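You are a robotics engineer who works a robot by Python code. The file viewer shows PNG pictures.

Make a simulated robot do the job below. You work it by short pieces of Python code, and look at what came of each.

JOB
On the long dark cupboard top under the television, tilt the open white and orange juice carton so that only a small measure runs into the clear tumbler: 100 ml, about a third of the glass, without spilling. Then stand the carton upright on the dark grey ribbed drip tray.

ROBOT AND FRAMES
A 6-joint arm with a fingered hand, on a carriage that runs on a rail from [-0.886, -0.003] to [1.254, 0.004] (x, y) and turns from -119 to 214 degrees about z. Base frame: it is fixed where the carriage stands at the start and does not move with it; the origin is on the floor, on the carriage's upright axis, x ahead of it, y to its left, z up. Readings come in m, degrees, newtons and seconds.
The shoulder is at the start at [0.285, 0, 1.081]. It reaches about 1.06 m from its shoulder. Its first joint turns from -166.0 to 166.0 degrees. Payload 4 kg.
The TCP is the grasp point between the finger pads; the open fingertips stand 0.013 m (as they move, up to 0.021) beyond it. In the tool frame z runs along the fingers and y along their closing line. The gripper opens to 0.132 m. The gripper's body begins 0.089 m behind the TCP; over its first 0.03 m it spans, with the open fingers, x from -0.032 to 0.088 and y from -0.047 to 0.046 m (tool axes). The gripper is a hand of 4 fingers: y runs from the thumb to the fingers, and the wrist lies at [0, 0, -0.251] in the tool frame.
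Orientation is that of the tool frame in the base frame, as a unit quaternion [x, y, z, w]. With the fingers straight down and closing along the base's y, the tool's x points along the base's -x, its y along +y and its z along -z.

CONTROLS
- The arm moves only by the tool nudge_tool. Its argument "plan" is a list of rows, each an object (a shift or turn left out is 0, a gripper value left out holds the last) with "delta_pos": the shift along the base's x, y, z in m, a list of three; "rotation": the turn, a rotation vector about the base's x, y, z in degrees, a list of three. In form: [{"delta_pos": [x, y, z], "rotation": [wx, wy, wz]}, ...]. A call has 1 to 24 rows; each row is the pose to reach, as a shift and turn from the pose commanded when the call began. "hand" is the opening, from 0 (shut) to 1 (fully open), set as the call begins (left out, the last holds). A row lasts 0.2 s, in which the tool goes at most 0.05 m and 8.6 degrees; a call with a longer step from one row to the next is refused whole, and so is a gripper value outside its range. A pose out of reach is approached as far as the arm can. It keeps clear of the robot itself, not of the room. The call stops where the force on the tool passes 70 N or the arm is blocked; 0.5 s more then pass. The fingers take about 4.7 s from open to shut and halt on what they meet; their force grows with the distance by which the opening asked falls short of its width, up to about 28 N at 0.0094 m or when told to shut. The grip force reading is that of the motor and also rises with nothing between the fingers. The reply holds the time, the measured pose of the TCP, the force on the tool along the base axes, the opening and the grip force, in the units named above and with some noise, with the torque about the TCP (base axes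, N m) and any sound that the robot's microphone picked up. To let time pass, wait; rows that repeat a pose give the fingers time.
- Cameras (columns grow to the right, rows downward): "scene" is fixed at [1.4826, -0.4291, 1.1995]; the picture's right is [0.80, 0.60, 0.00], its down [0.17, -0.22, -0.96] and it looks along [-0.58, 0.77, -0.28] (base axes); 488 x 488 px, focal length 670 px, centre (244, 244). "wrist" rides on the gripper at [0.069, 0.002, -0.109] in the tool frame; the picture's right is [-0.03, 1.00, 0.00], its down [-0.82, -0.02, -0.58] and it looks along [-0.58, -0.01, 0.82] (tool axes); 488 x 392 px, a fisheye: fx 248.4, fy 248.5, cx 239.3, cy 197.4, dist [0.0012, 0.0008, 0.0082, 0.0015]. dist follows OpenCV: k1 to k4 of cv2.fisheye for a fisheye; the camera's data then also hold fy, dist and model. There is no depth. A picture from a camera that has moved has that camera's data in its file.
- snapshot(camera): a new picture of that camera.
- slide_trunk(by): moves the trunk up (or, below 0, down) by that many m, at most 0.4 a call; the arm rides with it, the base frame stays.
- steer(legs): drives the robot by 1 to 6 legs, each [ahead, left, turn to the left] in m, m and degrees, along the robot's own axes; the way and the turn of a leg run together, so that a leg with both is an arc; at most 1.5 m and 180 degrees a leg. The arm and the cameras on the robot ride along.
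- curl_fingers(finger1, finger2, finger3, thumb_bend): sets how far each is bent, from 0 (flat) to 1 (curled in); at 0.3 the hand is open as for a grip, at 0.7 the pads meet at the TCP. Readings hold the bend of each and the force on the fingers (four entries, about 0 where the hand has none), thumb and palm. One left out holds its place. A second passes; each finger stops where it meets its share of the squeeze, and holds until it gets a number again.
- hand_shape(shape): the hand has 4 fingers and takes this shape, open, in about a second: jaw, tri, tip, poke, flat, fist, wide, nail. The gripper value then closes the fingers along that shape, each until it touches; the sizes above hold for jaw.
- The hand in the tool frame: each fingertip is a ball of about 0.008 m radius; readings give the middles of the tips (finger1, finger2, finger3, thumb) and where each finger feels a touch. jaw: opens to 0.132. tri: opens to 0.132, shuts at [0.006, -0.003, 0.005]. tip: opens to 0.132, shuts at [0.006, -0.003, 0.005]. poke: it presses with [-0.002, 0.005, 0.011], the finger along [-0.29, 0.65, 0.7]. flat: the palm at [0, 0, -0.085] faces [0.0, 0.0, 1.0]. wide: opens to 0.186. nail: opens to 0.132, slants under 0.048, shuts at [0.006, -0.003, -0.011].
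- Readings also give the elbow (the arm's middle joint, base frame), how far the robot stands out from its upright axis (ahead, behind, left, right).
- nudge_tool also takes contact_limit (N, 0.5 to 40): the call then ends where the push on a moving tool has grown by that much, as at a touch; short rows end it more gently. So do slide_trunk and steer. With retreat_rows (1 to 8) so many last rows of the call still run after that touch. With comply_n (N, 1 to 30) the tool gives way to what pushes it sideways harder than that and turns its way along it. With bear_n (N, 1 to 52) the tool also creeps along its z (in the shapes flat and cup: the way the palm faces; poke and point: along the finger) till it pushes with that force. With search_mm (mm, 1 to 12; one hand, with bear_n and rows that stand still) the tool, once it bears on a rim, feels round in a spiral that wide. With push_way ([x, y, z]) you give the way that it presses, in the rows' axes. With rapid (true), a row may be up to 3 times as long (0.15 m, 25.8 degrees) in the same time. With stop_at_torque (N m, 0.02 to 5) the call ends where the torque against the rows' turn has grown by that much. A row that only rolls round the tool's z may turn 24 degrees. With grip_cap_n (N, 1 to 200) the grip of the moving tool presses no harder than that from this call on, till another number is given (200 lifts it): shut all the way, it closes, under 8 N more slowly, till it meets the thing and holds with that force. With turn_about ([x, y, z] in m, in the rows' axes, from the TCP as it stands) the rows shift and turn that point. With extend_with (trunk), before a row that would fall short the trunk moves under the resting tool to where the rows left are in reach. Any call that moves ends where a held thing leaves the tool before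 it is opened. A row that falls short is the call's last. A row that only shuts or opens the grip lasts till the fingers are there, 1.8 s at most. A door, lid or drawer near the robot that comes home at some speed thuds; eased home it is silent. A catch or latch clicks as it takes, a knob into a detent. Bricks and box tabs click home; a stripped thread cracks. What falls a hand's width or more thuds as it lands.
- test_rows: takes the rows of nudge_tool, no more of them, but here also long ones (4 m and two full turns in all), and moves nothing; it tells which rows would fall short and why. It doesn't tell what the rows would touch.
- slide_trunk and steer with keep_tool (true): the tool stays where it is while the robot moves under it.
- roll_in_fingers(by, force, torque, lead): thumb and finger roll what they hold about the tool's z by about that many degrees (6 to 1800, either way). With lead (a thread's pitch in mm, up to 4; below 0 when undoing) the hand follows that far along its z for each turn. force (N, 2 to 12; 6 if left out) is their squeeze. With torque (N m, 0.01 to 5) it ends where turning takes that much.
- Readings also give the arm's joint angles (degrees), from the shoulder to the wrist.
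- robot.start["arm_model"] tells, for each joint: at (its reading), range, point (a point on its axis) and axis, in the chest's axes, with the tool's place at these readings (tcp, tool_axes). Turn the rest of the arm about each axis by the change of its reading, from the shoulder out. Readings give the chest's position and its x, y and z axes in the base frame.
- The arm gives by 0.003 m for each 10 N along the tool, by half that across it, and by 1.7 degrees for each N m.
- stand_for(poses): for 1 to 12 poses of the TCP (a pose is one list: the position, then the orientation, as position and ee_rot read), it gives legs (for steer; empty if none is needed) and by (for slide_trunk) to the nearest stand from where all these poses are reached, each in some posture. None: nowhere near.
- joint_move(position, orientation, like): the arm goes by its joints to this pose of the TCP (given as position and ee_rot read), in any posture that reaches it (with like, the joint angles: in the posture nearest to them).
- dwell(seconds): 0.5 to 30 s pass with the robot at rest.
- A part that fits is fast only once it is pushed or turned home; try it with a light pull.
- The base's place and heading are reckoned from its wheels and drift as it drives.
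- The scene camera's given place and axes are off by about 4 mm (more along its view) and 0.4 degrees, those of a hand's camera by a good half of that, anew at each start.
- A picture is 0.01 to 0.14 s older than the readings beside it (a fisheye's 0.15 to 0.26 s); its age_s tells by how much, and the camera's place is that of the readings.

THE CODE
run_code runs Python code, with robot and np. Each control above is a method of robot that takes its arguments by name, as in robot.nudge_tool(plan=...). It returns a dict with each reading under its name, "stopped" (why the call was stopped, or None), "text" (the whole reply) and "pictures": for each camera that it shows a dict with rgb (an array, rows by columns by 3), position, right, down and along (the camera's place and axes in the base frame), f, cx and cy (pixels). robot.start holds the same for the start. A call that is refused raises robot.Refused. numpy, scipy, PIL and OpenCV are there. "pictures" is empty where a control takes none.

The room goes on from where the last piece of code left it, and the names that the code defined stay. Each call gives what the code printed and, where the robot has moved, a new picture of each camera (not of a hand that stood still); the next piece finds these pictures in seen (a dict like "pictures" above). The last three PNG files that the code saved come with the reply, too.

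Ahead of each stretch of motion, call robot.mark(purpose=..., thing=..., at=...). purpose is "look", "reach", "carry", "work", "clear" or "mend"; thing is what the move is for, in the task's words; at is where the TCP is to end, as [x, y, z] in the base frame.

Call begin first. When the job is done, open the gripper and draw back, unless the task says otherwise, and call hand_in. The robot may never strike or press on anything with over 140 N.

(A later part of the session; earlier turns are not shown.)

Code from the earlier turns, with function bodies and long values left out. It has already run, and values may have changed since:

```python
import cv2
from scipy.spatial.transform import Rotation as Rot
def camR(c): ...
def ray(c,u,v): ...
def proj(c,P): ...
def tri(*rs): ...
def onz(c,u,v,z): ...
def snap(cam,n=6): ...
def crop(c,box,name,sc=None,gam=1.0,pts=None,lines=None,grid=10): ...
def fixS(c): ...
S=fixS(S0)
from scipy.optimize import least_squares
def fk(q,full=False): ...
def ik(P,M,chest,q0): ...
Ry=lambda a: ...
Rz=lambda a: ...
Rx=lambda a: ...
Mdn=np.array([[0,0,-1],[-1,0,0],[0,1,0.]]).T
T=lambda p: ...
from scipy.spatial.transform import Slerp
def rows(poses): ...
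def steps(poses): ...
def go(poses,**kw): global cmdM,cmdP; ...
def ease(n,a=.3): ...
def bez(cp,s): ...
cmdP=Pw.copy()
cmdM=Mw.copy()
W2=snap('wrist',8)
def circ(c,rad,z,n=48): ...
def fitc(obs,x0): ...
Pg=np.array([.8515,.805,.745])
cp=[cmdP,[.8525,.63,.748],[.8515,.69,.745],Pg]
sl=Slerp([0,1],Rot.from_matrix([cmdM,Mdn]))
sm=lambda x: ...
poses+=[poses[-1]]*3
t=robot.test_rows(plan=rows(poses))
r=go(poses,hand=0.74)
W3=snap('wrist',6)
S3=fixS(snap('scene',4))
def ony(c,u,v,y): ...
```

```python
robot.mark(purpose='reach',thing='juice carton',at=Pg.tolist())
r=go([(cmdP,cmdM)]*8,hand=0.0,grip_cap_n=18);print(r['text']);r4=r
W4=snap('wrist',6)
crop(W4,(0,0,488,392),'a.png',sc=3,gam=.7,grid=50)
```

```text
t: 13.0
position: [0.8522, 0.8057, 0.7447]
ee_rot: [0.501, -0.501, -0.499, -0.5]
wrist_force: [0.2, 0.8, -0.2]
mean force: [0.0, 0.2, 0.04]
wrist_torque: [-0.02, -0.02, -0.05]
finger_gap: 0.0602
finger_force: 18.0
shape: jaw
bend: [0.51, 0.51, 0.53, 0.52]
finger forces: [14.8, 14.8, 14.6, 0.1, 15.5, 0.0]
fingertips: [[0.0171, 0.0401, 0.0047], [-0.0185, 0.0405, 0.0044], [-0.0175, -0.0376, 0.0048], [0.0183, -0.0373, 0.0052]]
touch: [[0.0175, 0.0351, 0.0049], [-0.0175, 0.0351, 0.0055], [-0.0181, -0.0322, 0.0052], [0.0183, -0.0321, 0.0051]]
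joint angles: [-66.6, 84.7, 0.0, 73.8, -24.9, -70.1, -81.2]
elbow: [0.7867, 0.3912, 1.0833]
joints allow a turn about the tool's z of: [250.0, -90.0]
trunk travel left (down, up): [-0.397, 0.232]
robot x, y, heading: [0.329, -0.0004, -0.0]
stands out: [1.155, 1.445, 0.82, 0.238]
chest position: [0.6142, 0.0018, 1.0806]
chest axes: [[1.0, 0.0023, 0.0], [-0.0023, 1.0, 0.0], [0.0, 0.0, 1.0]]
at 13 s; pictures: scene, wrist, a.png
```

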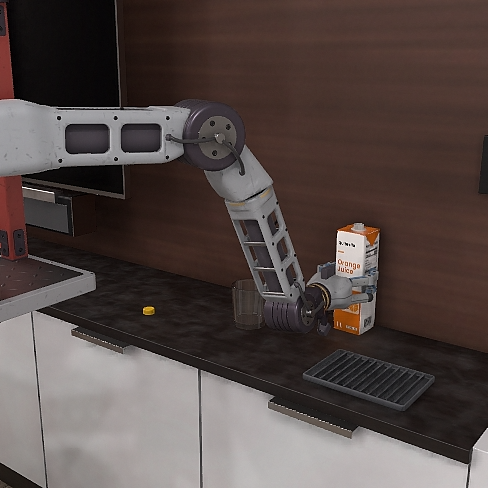

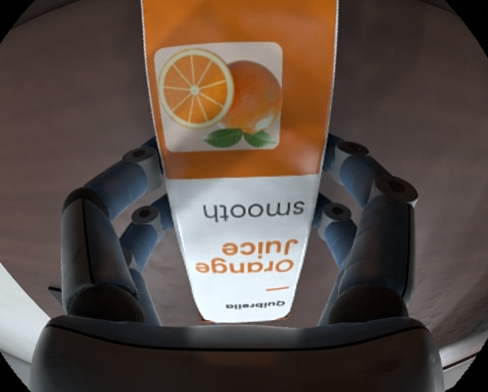

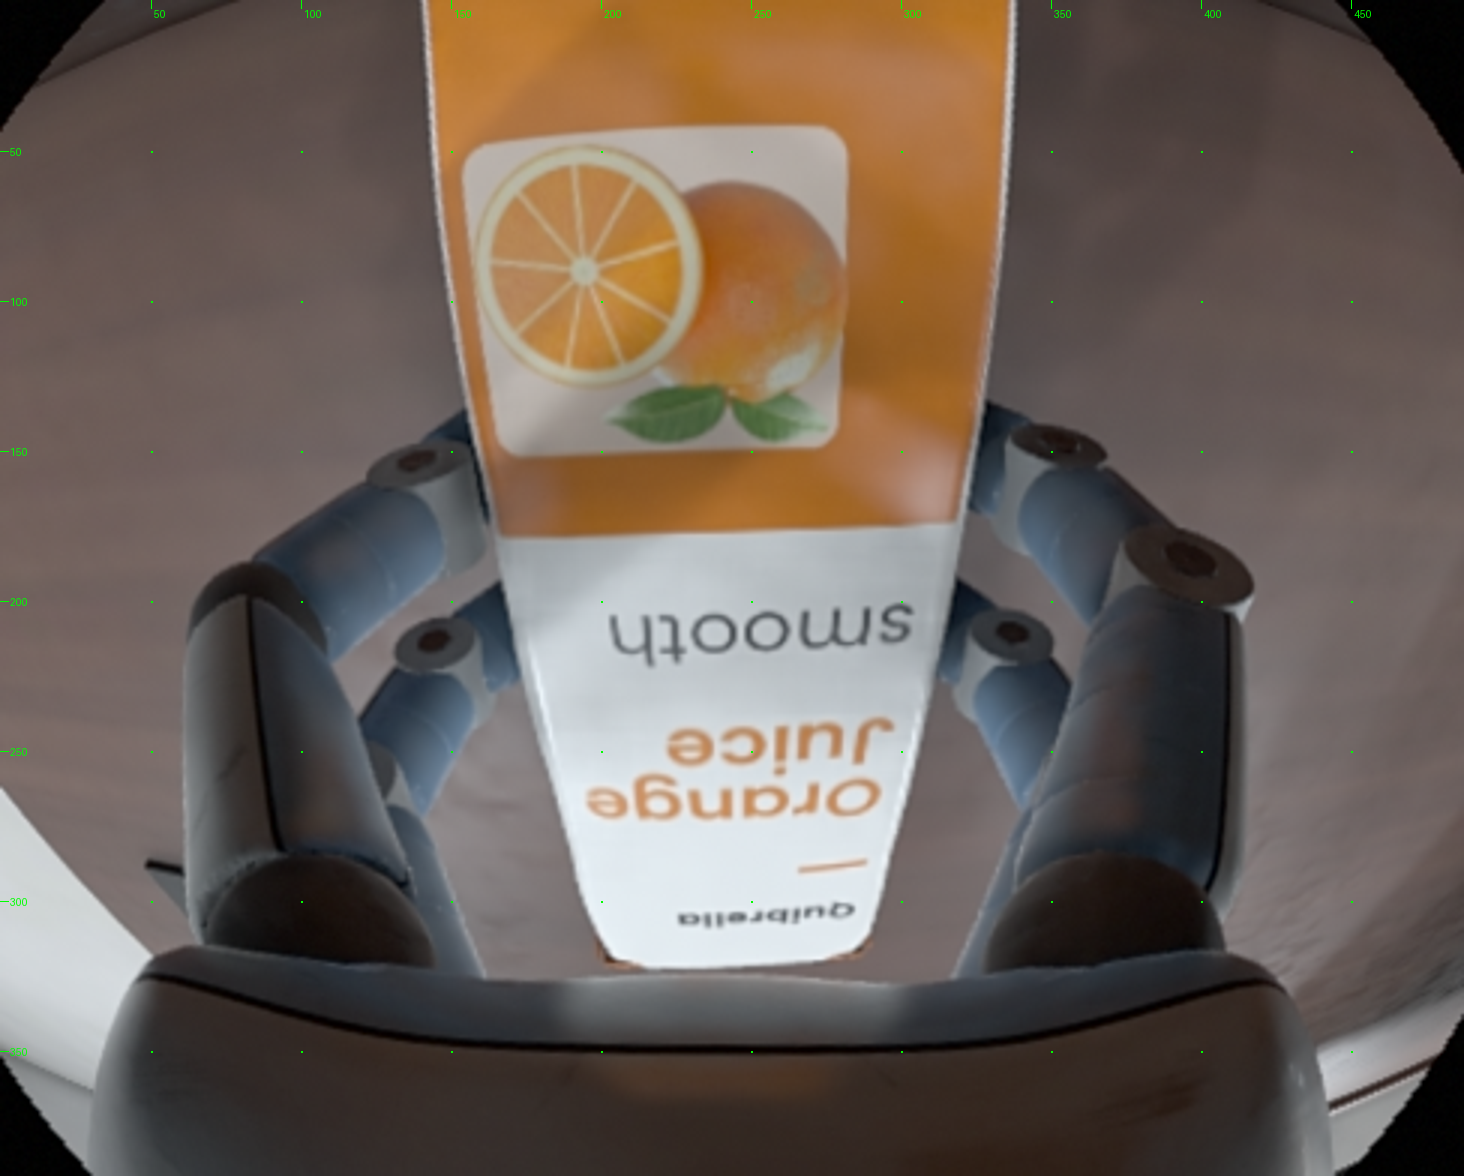

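```python
Pl=np.array([.815,.735,.865])
robot.mark(purpose='carry',thing='juice carton',at=Pl.tolist())
cp=[cmdP,cmdP+[0,-.004,.07],Pl]
poses=[(bez(cp,s_),Mdn) for s_ in ease(12,.45)]
r=go(poses);print(r['text'])
r=robot.dwell(seconds=1.5);print(r['text']);r5=r
W5=snap('wrist',6);S5=fixS(snap('scene',8))
crop(W5,(0,0,488,392),'a.png',sc=3,gam=.7,grid=50)
crop(S5,(215,150,395,340),'b.png',gam=.7)
```

```text
t: 15.8
position: [0.816, 0.7349, 0.8649]
ee_rot: [0.502, -0.501, -0.499, -0.498]
wrist_force: [-0.3, 0.1, -8.6]
wrist_torque: [-0.03, -0.02, -0.04]
finger_gap: 0.06
finger_force: 18.8
shape: jaw
bend: [0.51, 0.51, 0.53, 0.52]
finger forces: [15.1, 14.9, 14.6, 0.0, 15.4, 0.0]
fingertips: [[0.0171, 0.0401, 0.0047], [-0.0185, 0.0405, 0.0044], [-0.0175, -0.0376, 0.0048], [0.0194, -0.0375, 0.005]]
touch: [[0.0186, 0.0343, 0.005], [-0.018, 0.0347, 0.0044], [-0.0175, -0.0322, 0.0047], [0.0189, -0.0317, 0.0047]]
joint angles: [-67.2, 65.0, 0.0, 102.3, -23.2, -78.0, -85.1]
elbow: [0.7682, 0.3732, 1.2224]
joints allow a turn about the tool's z of: [250.0, -80.0]
trunk travel left (down, up): [-0.397, 0.232]
robot x, y, heading: [0.329, -0.0004, -0.0]
stands out: [1.155, 1.445, 0.75, 0.238]
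chest position: [0.6143, 0.002, 1.0806]
chest axes: [[1.0, 0.0023, -0.0001], [-0.0023, 1.0, -0.0002], [0.0001, 0.0002, 1.0]]
t: 17.3
position: [0.816, 0.7351, 0.8649]
ee_rot: [0.502, -0.501, -0.499, -0.498]
wrist_force: [0.1, 0.4, -8.5]
mean force: [-0.09, 0.07, -8.86]
wrist_torque: [-0.03, 0.01, 0.01]
finger_gap: 0.06
finger_force: 18.3
shape: jaw
bend: [0.51, 0.51, 0.53, 0.52]
finger forces: [15.1, 14.9, 14.6, 0.1, 15.3, 0.1]
fingertips: [[0.0171, 0.0401, 0.0047], [-0.0185, 0.0405, 0.0044], [-0.0175, -0.0376, 0.0048], [0.0194, -0.0375, 0.005]]
touch: [[0.0177, 0.0348, 0.005], [-0.0181, 0.0347, 0.0045], [-0.0184, -0.0321, 0.0043], [0.019, -0.0326, 0.0045]]
joint angles: [-67.2, 65.0, 0.0, 102.3, -23.3, -78.0, -85.1]
elbow: [0.7682, 0.3732, 1.2224]
trunk travel left (down, up): [-0.397, 0.232]
robot x, y, heading: [0.329, -0.0004, -0.0]
stands out: [1.155, 1.445, 0.75, 0.238]
chest position: [0.6144, 0.0019, 1.0806]
chest axes: [[1.0, 0.0023, -0.0001], [-0.0023, 1.0, -0.0002], [0.0001, 0.0002, 1.0]]
at 17 s; pictures: scene, wrist, a.png, b.png
```

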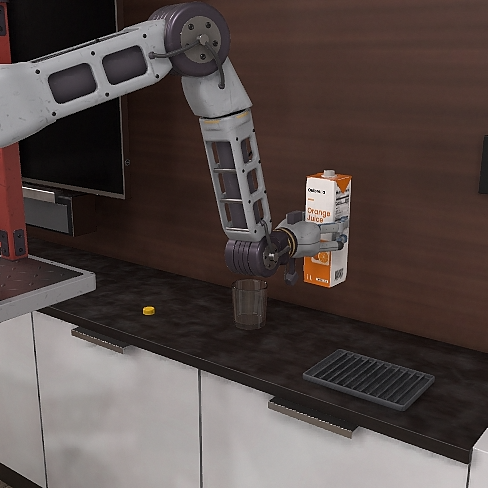

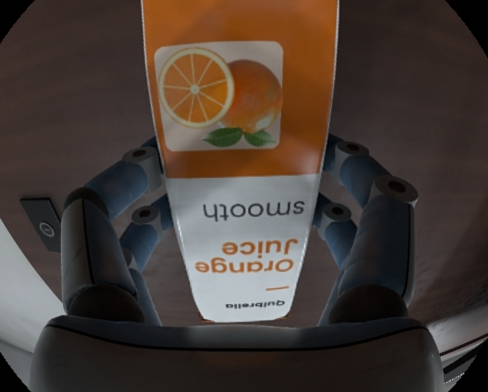

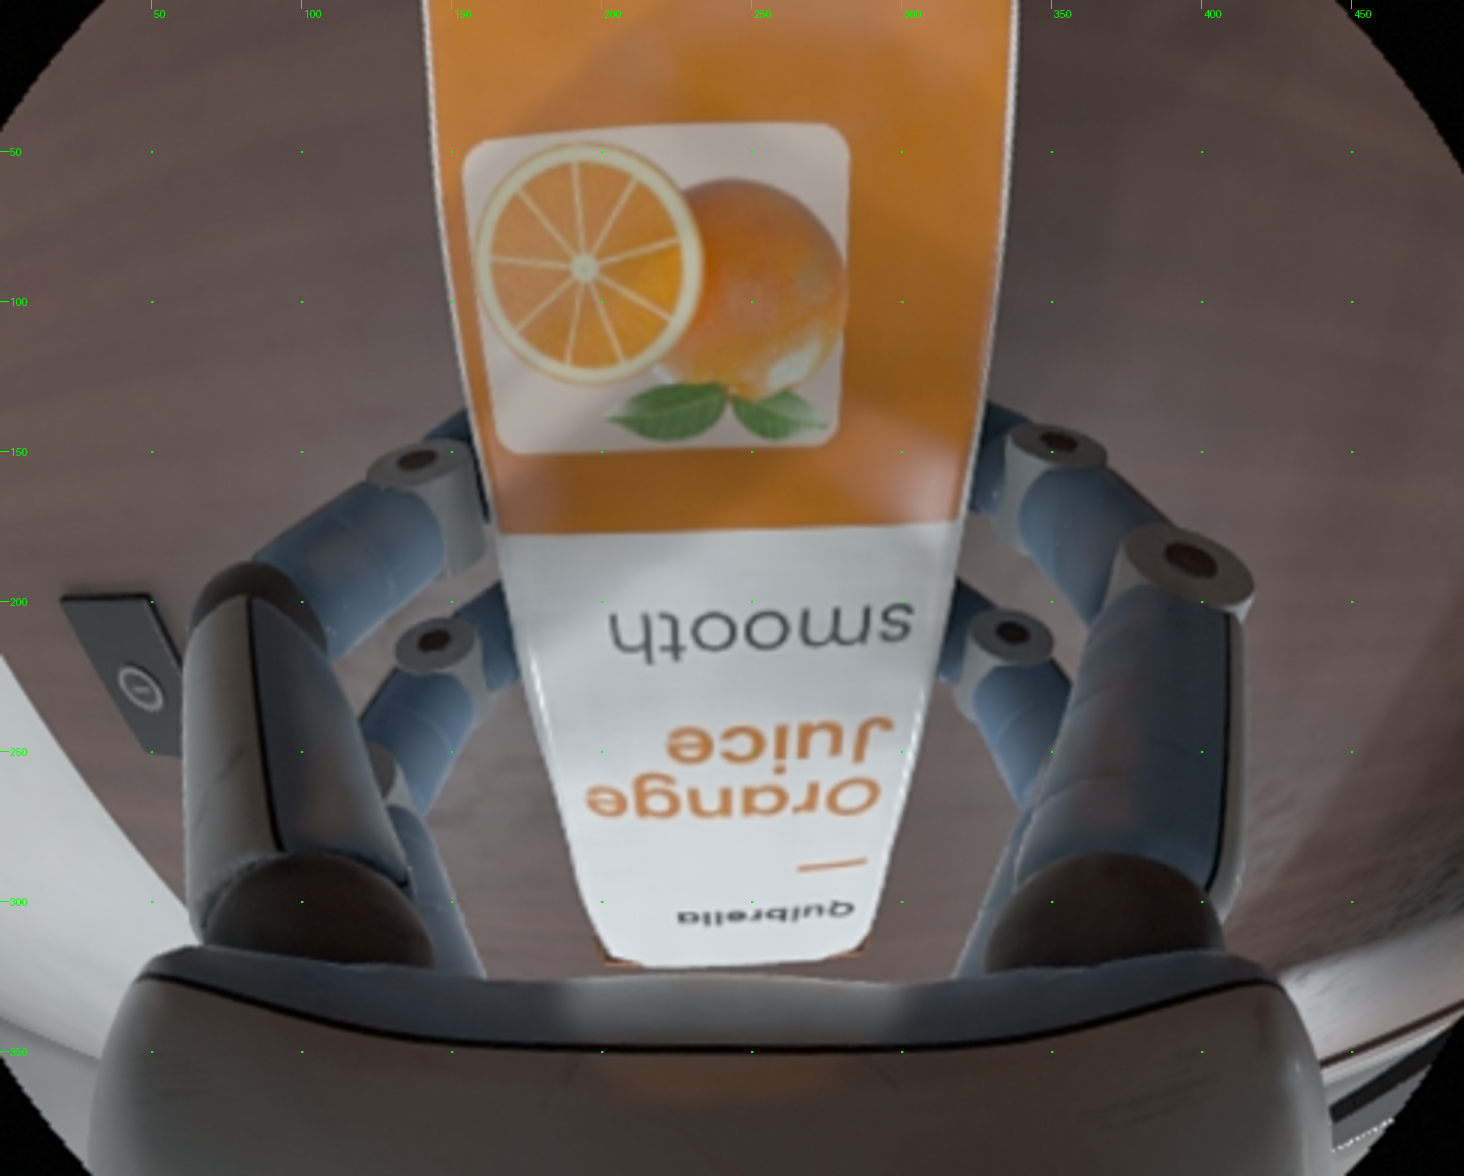

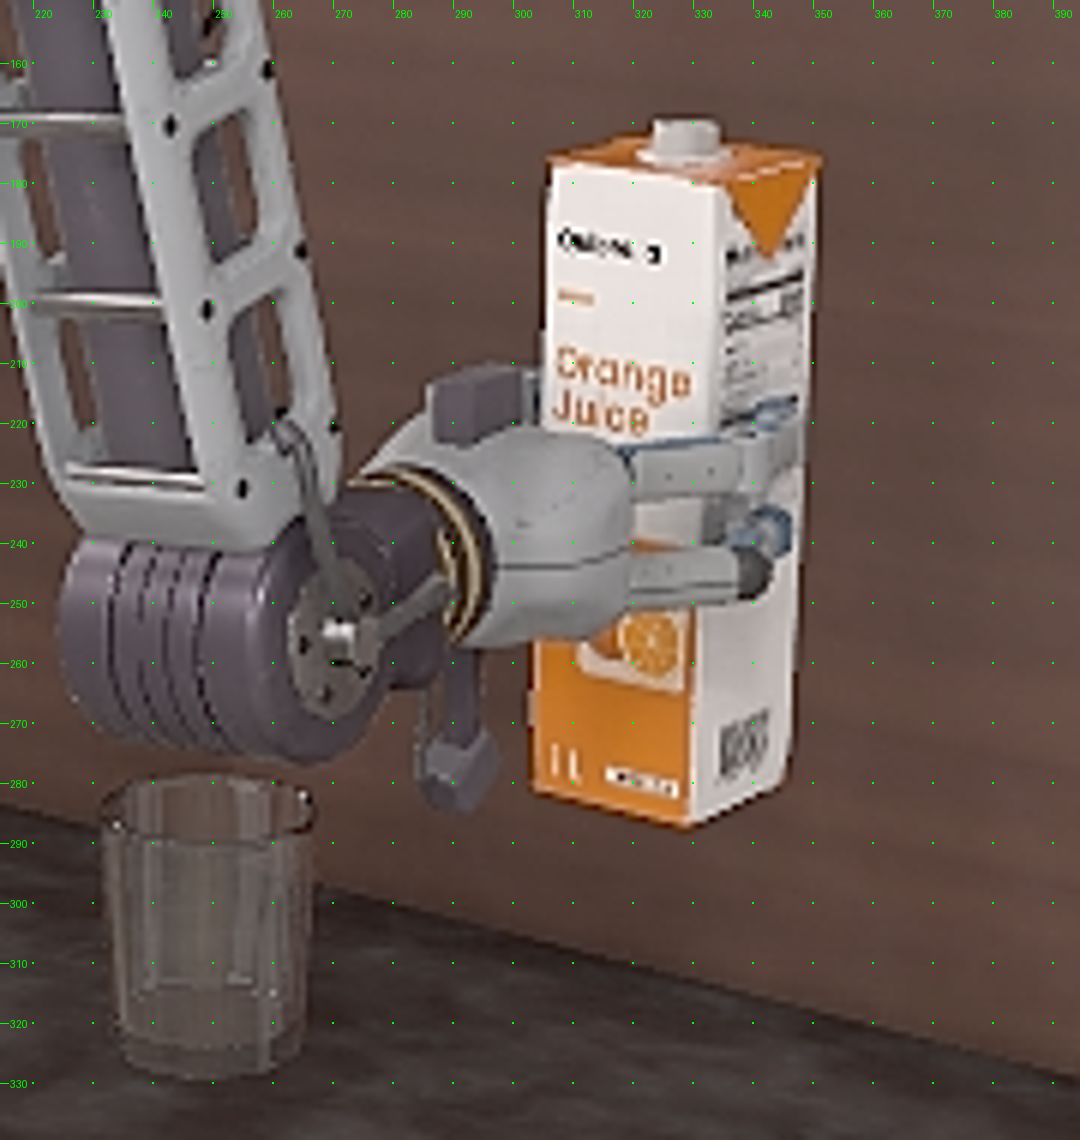

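```python
Z=.6255;G=np.array([.6575,.689]);ZR=Z+.092
LIP=np.array([-.1135,-.010,.005])
# carton surface + finger spheres in tool frame
xs=np.linspace(-.1025,.1195,75);ws=np.linspace(-.034,.034,15)
cart=np.array([[x,y,z+.005] for x in xs for y in ws for z in ws if abs(y)>.0339 or abs(z)>.0339 or x in(xs[0],xs[-1])])
fing=[]
for fx in(-.018,.018):
    for sy in(-1,1):
        k=np.array([[.039,.005],[.046,-.012],[.06,-.04],[.03,-.09]])
        for a,b in zip(k,k[1:]):
            for t in np.linspace(0,1,8): p=a+(b-a)*t;fing.append([fx,sy*p[0],p[1]])
fing=np.array(fing+[[.08,0,-.12]])
def dglass(Q):
    rr=np.linalg.norm(Q[:,:2]-G,axis=1);zz=np.clip(Q[:,2],Z,ZR);Rg=.0355+(zz-Z)/.092*.0045
    return np.hypot(np.maximum(rr-Rg,0),np.maximum(Q[:,2]-ZR,0))
def clear(P,M):
    C=cart@M.T+P;F=fing@M.T+P
    return dglass(C).min(),dglass(F).min()-.011,min(C[:,2].min(),F[:,2].min()-.011)-Z
def pose_l(th,dx,z):
    M=Ry(th)@Mdn;return np.array([G[0]+dx,G[1],z])-M@LIP,M
for th in range(25,95,5):
    for z in np.arange(.72,.95,.001):
        c=clear(*pose_l(th,-.015,z))
        if c[0]>.010 and c[1]>.010 and c[2]>.012: break
    print(th,round(z,3),round(z-ZR,3),np.array(c),pose_l(th,-.015,z)[0])
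Rt=Rot.from_quat(r5['ee_rot']);T=lambda p:Rt.apply(p)+r5['position']
print(proj(S5,T([[-.1135,.0005,.005],[.1195,-.0325,-.028],[.1195,.0335,-.028],[.1195,-.0325,.038],[-.1025,-.0325,.038]])))
```

```text
25 0.876 0.159 [0.0203 0.0101 0.0292] [0.5855 0.684  0.7774]
30 0.87 0.153 [0.0306 0.0107 0.0307] [0.5771 0.684  0.7767]
35 0.843 0.126 [0.0275 0.0116 0.0129] [0.5692 0.684  0.7558]
40 0.835 0.118 [0.0324 0.0103 0.0156] [0.5619 0.684  0.7545]
45 0.821 0.104 [0.0315 0.0102 0.0138] [0.5552 0.684  0.7478]
50 0.806 0.089 [0.0277 0.0162 0.0123] [0.5491 0.684  0.7407]
55 0.791 0.074 [0.0219 0.0241 0.0122] [0.5438 0.684  0.7341]
60 0.775 0.058 [0.0133 0.0315 0.0122] [0.5392 0.684  0.7269]
65 0.767 0.05 [0.0103 0.0381 0.0213] [0.5354 0.684  0.7281]
70 0.763 0.046 [0.0103 0.0438 0.0345] [0.5324 0.684  0.7336]
75 0.76 0.043 [0.0106 0.0489 0.0412] [0.5303 0.684  0.7403]
80 0.757 0.04 [0.0106 0.0532 0.0484] [0.529  0.684  0.7471]
85 0.754 0.037 [0.0102 0.0566 0.0562] [0.5286 0.684  0.7541]
90 0.752 0.035 [0.0105 0.0597 0.0655] [0.529 0.684 0.762]
[[328.1617 169.8585]
 [329.7967 287.3547]
 [302.1822 281.0421]
 [345.4473 279.2063]
 [350.4245 174.8336]]
at 17 s; pictures: none, as the robot has not moved
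```

```python
from scipy.interpolate import PchipInterpolator
zl=PchipInterpolator([25,30,35,40,45,50,55,60,65,70,75,80,90],[.888,.872,.856,.840,.825,.809,.794,.780,.770,.764,.761,.758,.753])
DX=-.015
pp=lambda th:pose_l(th,DX,float(zl(th)))
Pe,Me=pp(30)
cp=[cmdP,[.70,.684,.875],[.575,.684,.895],Pe]
poses=[(bez(cp,s_),Ry(30*sm(s_*.95+.05)*(.4+.6*s_))@Mdn) for s_ in ease(21,.35)]
cl=np.array([clear(*p) for p in poses]);print(steps(poses),cl.min(0))
assert cl.min()>.009
robot.mark(purpose='carry',thing='juice carton',at=Pe.tolist())
r=go(poses);print(r['text']);r6=r
W6=snap('wrist',8);S6=fixS(snap('scene',8))
gl=lambda c:[proj(c,circ(G,.0355,Z)),proj(c,circ(G,.0398,ZR))]
crop(W6,(0,0,244,300),'a.png',sc=4,gam=.55,grid=20,lines=gl(W6))
crop(S6,(150,190,290,345),'b.png',gam=.7,lines=gl(S6))
```

```text
(np.float64(0.024621602424528422), np.float64(3.1685166608082325)) [0.0191 0.0122 0.0327]
t: 21.0
position: [0.5879, 0.6852, 0.8284]
ee_rot: [-0.384, 0.594, 0.594, 0.384]
wrist_force: [0.8, -0.5, -9.4]
wrist_torque: [-0.08, -0.09, -0.03]
finger_gap: 0.06
finger_force: 18.1
shape: jaw
bend: [0.51, 0.51, 0.53, 0.52]
finger forces: [14.7, 14.4, 15.8, 0.1, 17.1, 0.0]
fingertips: [[0.0171, 0.0401, 0.0047], [-0.0185, 0.0405, 0.0044], [-0.0175, -0.0376, 0.0048], [0.0194, -0.0375, 0.005]]
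touch: [[0.0181, 0.0348, 0.0049], [-0.0175, 0.0348, 0.0049], [-0.0192, -0.0327, 0.0052], [0.0187, -0.0324, 0.005]]
joint angles: [-93.3, 67.4, 0.0, 114.8, 3.4, -92.2, -65.6]
elbow: [0.5904, 0.4102, 1.2071]
out of reach, approached as far as the arm can: row 16 (row 16: the arm would meet the robot's body; short by 0.015 m and 2.0 degrees)
joints allow a turn about the tool's z of: [230.0, -100.0]
trunk travel left (down, up): [-0.397, 0.232]
robot x, y, heading: [0.329, -0.0004, -0.0]
stands out: [1.155, 1.445, 0.7, 0.238]
chest position: [0.6143, 0.0019, 1.0806]
chest axes: [[1.0, 0.0023, -0.0001], [-0.0023, 1.0, -0.0002], [0.0001, 0.0002, 1.0]]
at 21 s; pictures: scene, wrist, a.png, b.png
```

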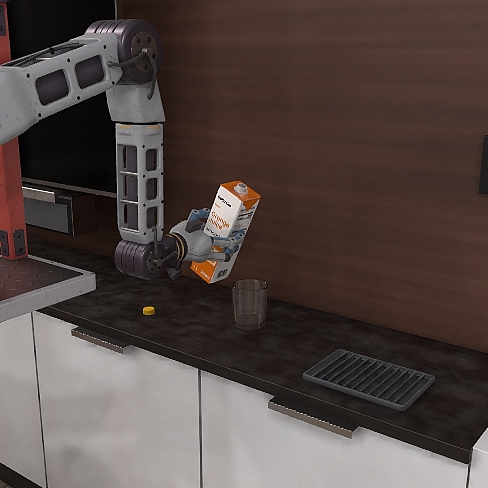

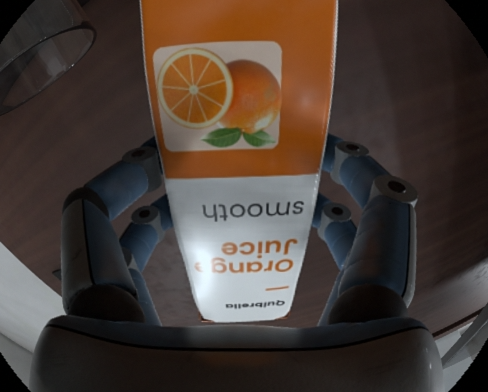

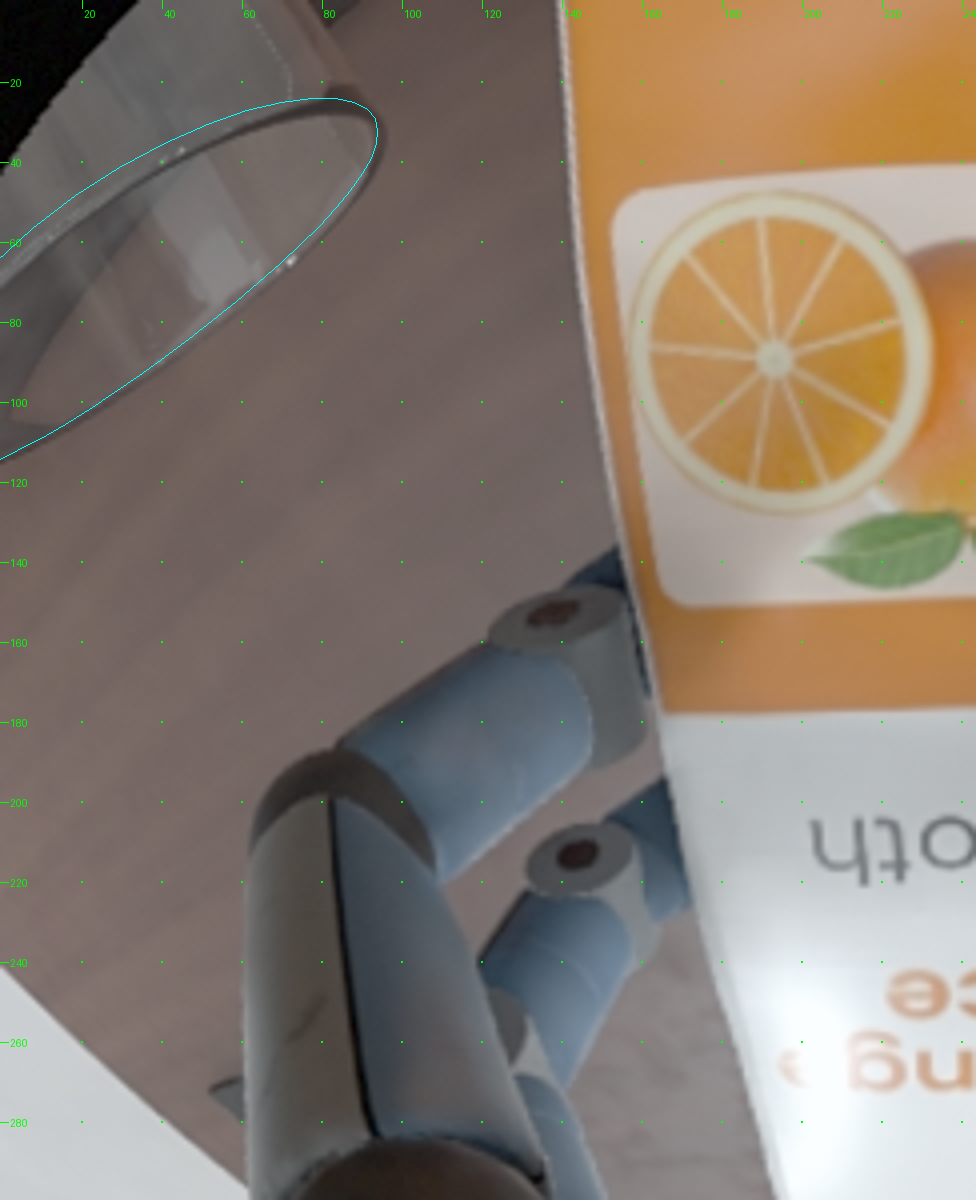

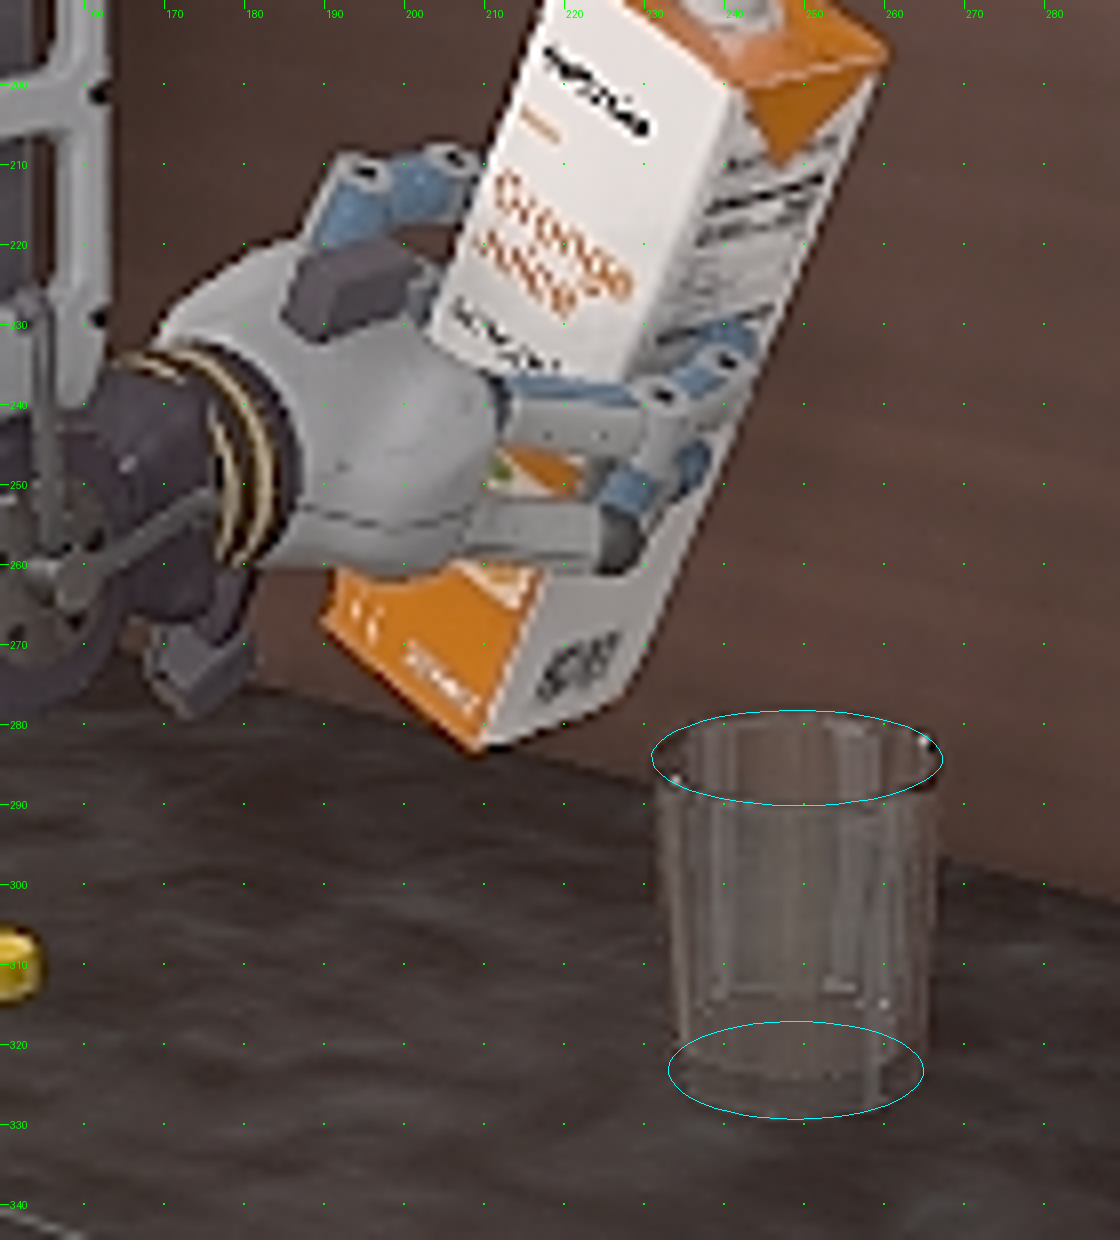

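```python
print(r6['stopped'],[k for k in r6 if k not in r5])
print(poses[14][0],poses[15][0])
cmdP=np.array(r6['position']);cmdM=Rot.from_quat(r6['ee_rot']).as_matrix()
print(Rot.from_matrix(cmdM@Mdn.T).as_rotvec(degrees=True))
print(robot.test_rows(plan=[{'delta_pos':[0,0,0]}])['text'])
print(np.array(r6['fingertips'])@cmdM.T+cmdP)
path=[pp(t) for t in range(30,86,5)]
print(robot.test_rows(plan=rows(path))['text'])
pl=lambda p:[float(x) for x in np.r_[p[0],Rot.from_matrix(p[1]).as_quat()]]
print(robot.stand_for(poses=[pl(p) for p in path[::2]]))
print(robot.stand_for(poses=[pl(p) for p in path[::2]+[(np.array([.994,.597,.757]),Mdn)]]))
```

```text
None ['out of reach, approached as far as the arm can', "joints allow a turn about the tool's z of"]
[0.5874 0.6843 0.8289] [0.5819 0.6841 0.816 ]
[ 0.     24.2375  0.    ]
every row is in reach
fingertips at the last pose, as now bent (base frame): [[0.544, 0.689, 0.83], [0.559, 0.689, 0.863], [0.629, 0.689, 0.831], [0.614, 0.689, 0.797]]
[[0.5443 0.6899 0.8293]
 [0.5586 0.6896 0.8619]
 [0.6294 0.69   0.8289]
 [0.6141 0.6902 0.7953]]
would fall short: row 1, 2, 3, 4, 5, 6, 7, 8, 9, 10, 11, 12 (row 1: the arm would meet the robot's body; short by 0.041 m and 5.0 degrees; the last pose is in reach with the trunk moved by 0.15 m; with extend_with the robot looks for a place from which the rows are in reach)
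fingertips at the last pose, as now bent (base frame): [[0.507, 0.688, 0.795], [0.543, 0.688, 0.798], [0.55, 0.688, 0.721], [0.513, 0.688, 0.718]]
{'stopped': None, 'text': 'legs: [[-0.0759, 0.0001, 0.0]]\nby: 0.0', 'legs': [[-0.0759, 0.0001, 0.0]], 'by': 0.0, 'pictures': {}}
{'stopped': None, 'text': 'legs: [[0.0, 0.0, 15.0]]\nby: 0.0', 'legs': [[0.0, 0.0, 15.0]], 'by': 0.0, 'pictures': {}}
at 21 s; pictures: scene, wrist
```

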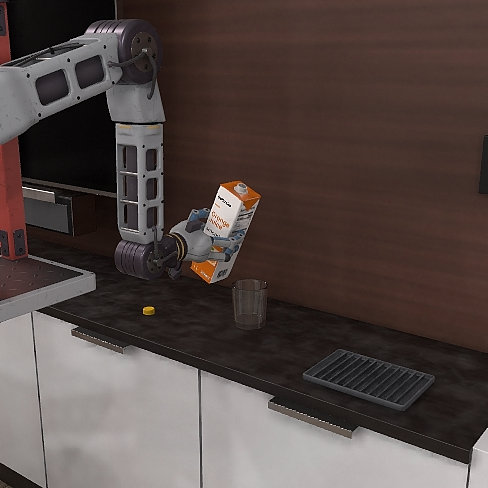

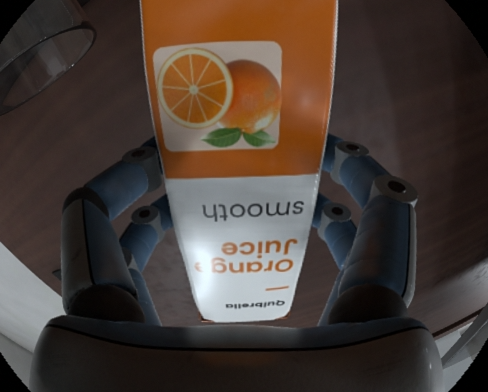

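```python
Pt=np.array([.994,.597,.757])
back=[pp(t) for t in range(80,29,-10)]+[(np.array(p),Mdn) for p in ([.6,.684,.87],[.8,.64,.87],[.98,.6,.82],Pt,Pt+[0,-.1,.03],Pt+[0,-.16,.06])]
for sh in (.08,.10,.12,.15):
    t=robot.test_rows(plan=rows([(P+[sh,0,0],M) for P,M in path+back]));print(sh,t['text'].split('\n')[0])
```

```text
0.08 every row is in reach
0.1 every row is in reach
0.12 every row is in reach
0.15 every row is in reach
at 21 s; pictures: scene, wrist
```

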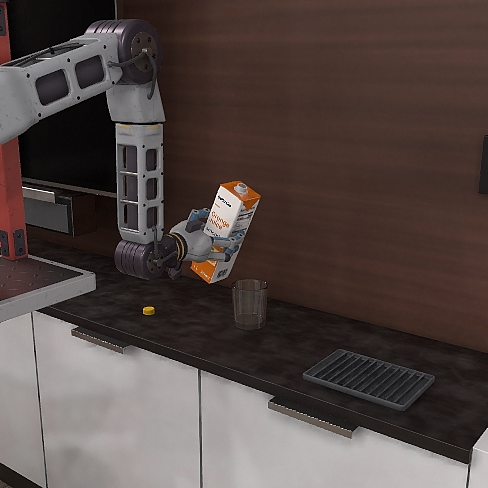

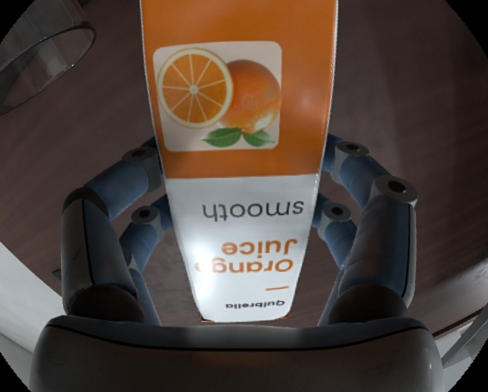

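```python
robot.mark(purpose='carry',thing='juice carton',at=Pe.tolist())
r=robot.steer(legs=[[-0.11,0,0]],keep_tool=True);print(r['text']);r7=r
cmdP=np.array(r['position']);cmdM=Rot.from_quat(r['ee_rot']).as_matrix()
W7=snap('wrist',8);S7=fixS(snap('scene',8))
crop(W7,(0,0,244,300),'a.png',sc=4,gam=.55,grid=20,lines=gl(W7))
print(robot.test_rows(plan=rows(path+back))['text'])
```

```text
t: 23.8
position: [0.5897, 0.686, 0.8308]
ee_rot: [-0.384, 0.594, 0.594, 0.384]
wrist_force: [0.1, 0.3, -8.3]
wrist_torque: [-0.06, -0.14, 0.04]
finger_gap: 0.06
finger_force: 17.7
shape: jaw
bend: [0.51, 0.51, 0.53, 0.52]
finger forces: [14.7, 14.4, 15.9, 0.0, 17.1, 0.0]
fingertips: [[0.0171, 0.0401, 0.0047], [-0.0185, 0.0405, 0.0044], [-0.0175, -0.0376, 0.0048], [0.0194, -0.0375, 0.005]]
touch: [[0.0185, 0.0351, 0.005], [-0.0179, 0.035, 0.0052], [-0.0178, -0.031, 0.0045], [0.0191, -0.0323, 0.005]]
joint angles: [-78.8, 67.5, 0.0, 113.6, -11.1, -91.0, -65.9]
elbow: [0.5823, 0.4006, 1.2098]
trunk travel left (down, up): [-0.397, 0.232]
robot x, y, heading: [0.2215, 0.0021, -0.3]
stands out: [1.265, 1.335, 0.7, 0.238]
chest position: [0.5039, 0.0014, 1.0811]
chest axes: [[1.0, 0.0011, -0.0001], [-0.0011, 1.0, -0.0002], [0.0001, 0.0002, 1.0]]
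every row is in reach
fingertips at the last pose, as now bent (base frame): [[0.954, 0.44, 0.798], [0.954, 0.44, 0.834], [1.031, 0.44, 0.834], [1.031, 0.44, 0.797]]
at 24 s; pictures: scene, wrist, a.png
```

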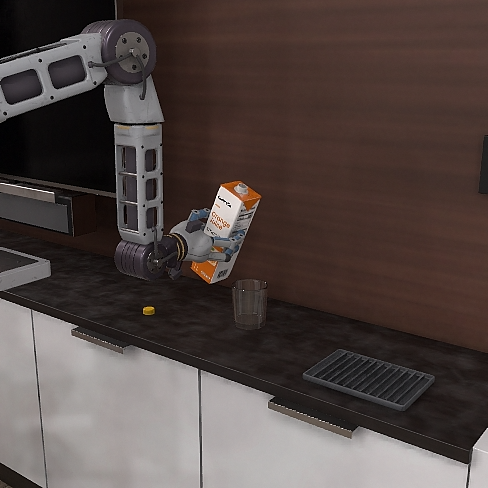

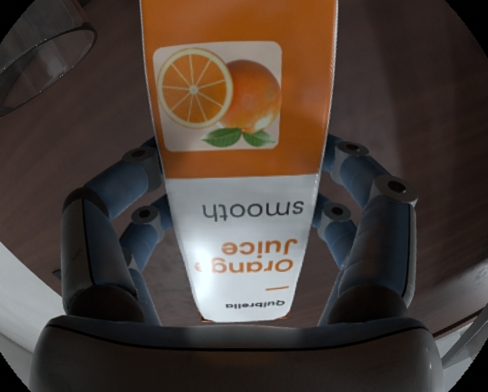

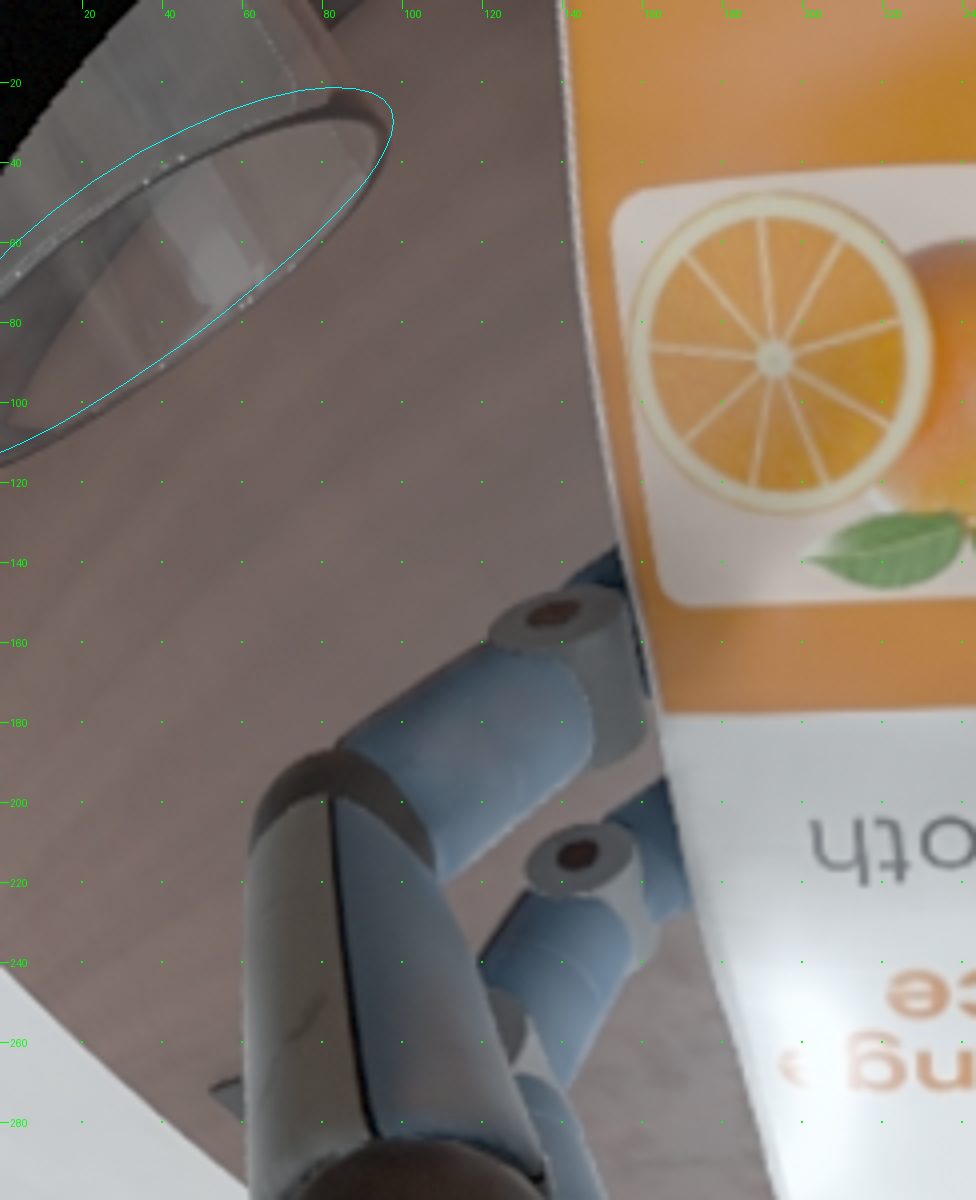

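```python
crop(W7,(0,0,130,130),'a.png',sc=10,gam=.5,grid=10)
GS=onz(S,249,323.1,Z)[:2];print(GS)
ZF=tri(ray(S,249,319.1),(np.r_[GS,Z],np.array([0,0,1.])))[0][2];print('floor',ZF)
rin=lambda h:.0318+.064*h
vol=lambda h:np.pi*h/3*(rin(0)**2+rin(0)*rin(h)+rin(h)**2)*1e6
hs=np.linspace(0,.08,81);cols=np.arange(239,260)
def edge(h,far=True):
    C=proj(S,circ(GS,rin(h),ZF+h,721));m=C[:,1].mean();C=C[(C[:,1]<m-.3) if far else (C[:,1]>m+.3)];C=C[np.argsort(C[:,0])]
    return np.interp(cols,C[:,0],C[:,1])
FAR=np.array([edge(h) for h in hs]);NEAR=np.array([edge(h,False) for h in hs])
E0=S7['rgb'].copy();O0=E0[...,0]-E0[...,2]
def gauge(rgb):
    a=np.asarray(rgb,float);o=a[...,0]-a[...,2]-O0
    band=o[282:289,232:267].mean(0);sx=None
    if band.max()>14:
        w=np.clip(band-band.max()*.4,0,None);sx=((w*np.arange(232,267)).sum()/w.sum()-249)/365.
    ref=np.median(o[317:322,241:258])
    if ref<20: return 0.,sx,ref
    H=[]
    for j,u in enumerate(cols):
        v=319
        while v>280 and (o[v,u]>ref*.5 or o[v-1,u]>ref*.5): v-=1
        hi=max(np.median(o[v+2:v+5,u]),ref*.6)
        top=v+2.5-np.clip(o[v-1:v+3,u]/hi,0,1).sum()
        H.append(np.interp(-top,-FAR[:,j],hs))
    return float(vol(np.percentile(H,42))),sx,ref
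for h in (.005,.015,.03,.04):
    m=np.zeros((488*8,488*8),np.uint8)
    C=np.r_[proj(S,circ(GS,rin(0),ZF)),proj(S,circ(GS,rin(h),ZF+h))]
    cv2.fillConvexPoly(m,cv2.convexHull(np.round((C+.5)*8-.5).astype(np.int32)),255);m[265*8:315*8,250*8:253*8]=255
    m=cv2.resize(m,(488,488),interpolation=cv2.INTER_AREA)[...,None]/255.
    print(vol(h),gauge(seen['scene']['rgb']*(1-m)+m*np.array([200,130,40])))
print([gauge(robot.snapshot(camera='scene')['pictures']['scene']['rgb']) for i in range(4)],vol(ZR-ZF))
```

```text
[0.6573 0.6891]
floor 0.6350666056080456
16.04490117444158 (16.64168625258638, np.float64(0.00548553518926495), np.float64(146.75))
49.10663689212172 (49.54595178847414, np.float64(0.00548553518926495), np.float64(146.75))
101.17732875379356 (101.60153978082172, np.float64(0.00548553518926495), np.float64(146.75))
137.5807137452441 (138.13911168591392, np.float64(0.00548553518926495), np.float64(146.75))
[(0.0, None, np.float64(0.25)), (0.0, None, np.float64(0.0)), (0.0, None, np.float64(0.0)), (0.0, None, np.float64(0.0))] 307.7330393126306
at 24 s; pictures: a.png
```

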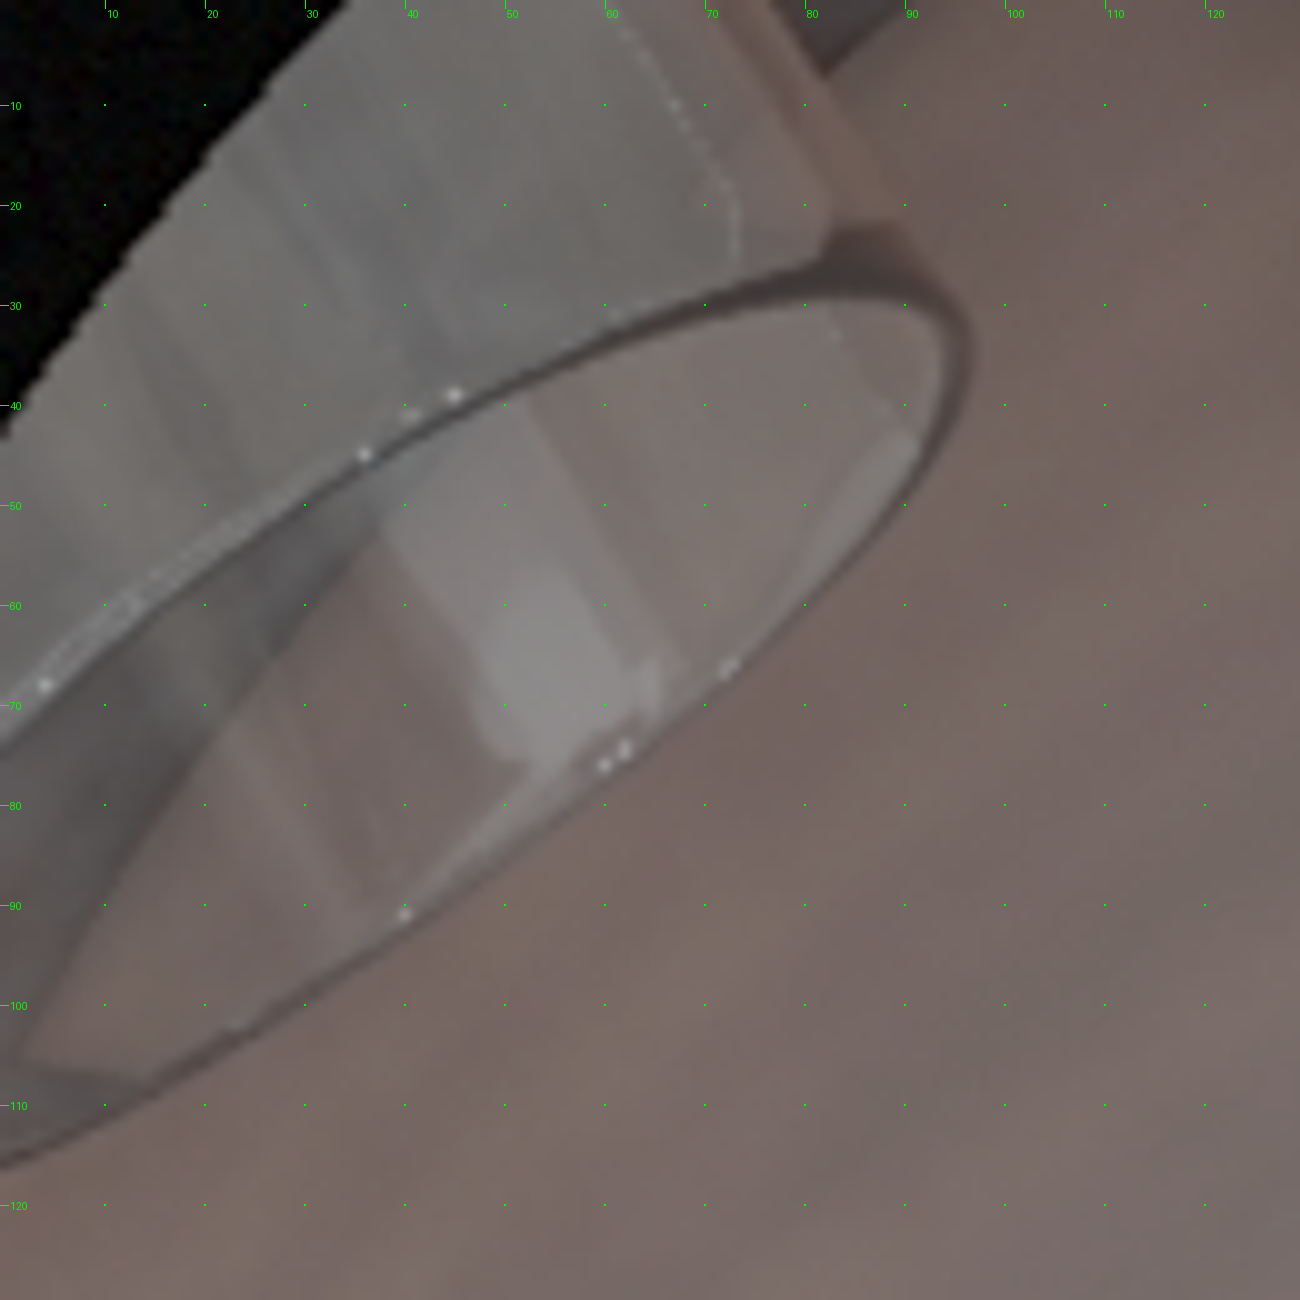

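```python
ps=np.array([(4,68),(36,45),(60,33),(82,26.5),(95,35),(89,49),(72,66),(60,76),(40,91),(14,109),(1,115.5)])
for z in (.716,.718,.720):
    Q=np.array([onz(W7,*p,z)[:2] for p in ps]);f=least_squares(lambda x:np.linalg.norm(Q-x[:2],axis=1)-x[2],[.657,.689,.04]);print(z,f.x,np.abs(f.fun).max())
G=np.array([.659,.690]);ZR=.719;Z=.6265;DX=-.019
pp=lambda th:pose_l(th,DX,float(zl(th))+.001)
Pe,Me=pp(40);P30=pp(30)[0]
poses=[(bez([cmdP,P30+[-.002,0,-.005],Pe],s_),Ry(24.2+15.8*s_**1.3)@Mdn) for s_ in ease(10,.4)]
cl=np.array([clear(*p) for p in poses]);print(steps(poses),cl.min(0),np.array([clear(*pp(t)) for t in range(40,86,2)]).min(0))
assert cl.min()>.009 and np.linalg.norm(f.x[:2]-G)<.006
robot.mark(purpose='work',thing='juice carton',at=pp(72)[0].tolist())
r=go(poses);print(r['text']);r8=r;print(Pe)
W8=snap('wrist',6);S8=fixS(snap('scene',8));print(gauge(S8['rgb']))
crop(W8,(0,0,244,300),'a.png',sc=4,gam=.55,grid=20,lines=gl(W8))
Rt=Rot.from_quat(r['ee_rot']);T=lambda p:Rt.apply(p)+r['position']
crop(S8,(160,205,290,345),'b.png',gam=.7,lines=gl(S8),pts=proj(S8,T([LIP,[-.1135,.0005,.005],[.1195,-.0325,-.028],[.1195,.0335,-.028],[.1195,-.0325,.038],[-.1025,-.0325,.038]])))
```

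```text
0.716 [0.6657 0.6964 0.0408] 0.001783103773876582
0.718 [0.6617 0.6917 0.0392] 0.0017141239272919079
0.72 [0.6577 0.687  0.0376] 0.0016451448980909292
(np.float64(0.013998729546117954), np.float64(2.910756772277362)) [0.0383 0.0156 0.0206] [0.0115 0.0144 0.015 ]
t: 26.1
position: [0.5587, 0.6818, 0.7581]
ee_rot: [-0.298, 0.642, 0.64, 0.299]
wrist_force: [-0.2, -0.1, -9.4]
wrist_torque: [-0.08, -0.16, 0.0]
finger_gap: 0.0608
finger_force: 18.4
shape: jaw
bend: [0.51, 0.51, 0.52, 0.51]
finger forces: [14.7, 14.4, 16.4, 0.0, 18.3, 0.0]
fingertips: [[0.0171, 0.0401, 0.0047], [-0.0183, 0.0402, 0.0058], [-0.0175, -0.0376, 0.0048], [0.0185, -0.0364, 0.0057]]
touch: [[0.0178, 0.0349, 0.0051], [-0.0183, 0.0347, 0.0054], [-0.0184, -0.032, 0.0059], [0.0176, -0.0335, 0.0052]]
joint angles: [-82.8, 76.9, 0.0, 107.4, -7.1, -94.2, -50.5]
elbow: [0.5579, 0.4187, 1.1397]
joints allow a turn about the tool's z of: [220.0, -120.0]
trunk travel left (down, up): [-0.397, 0.232]
robot x, y, heading: [0.2215, 0.0021, -0.3]
stands out: [1.265, 1.335, 0.699, 0.238]
chest position: [0.5039, 0.0014, 1.0812]
chest axes: [[1.0, 0.0012, -0.0001], [-0.0012, 1.0, -0.0002], [0.0001, 0.0002, 1.0]]
[0.5594 0.685  0.7605]
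(0.0, None, np.float64(0.0))
at 26 s; pictures: scene, wrist, a.png, b.png
```

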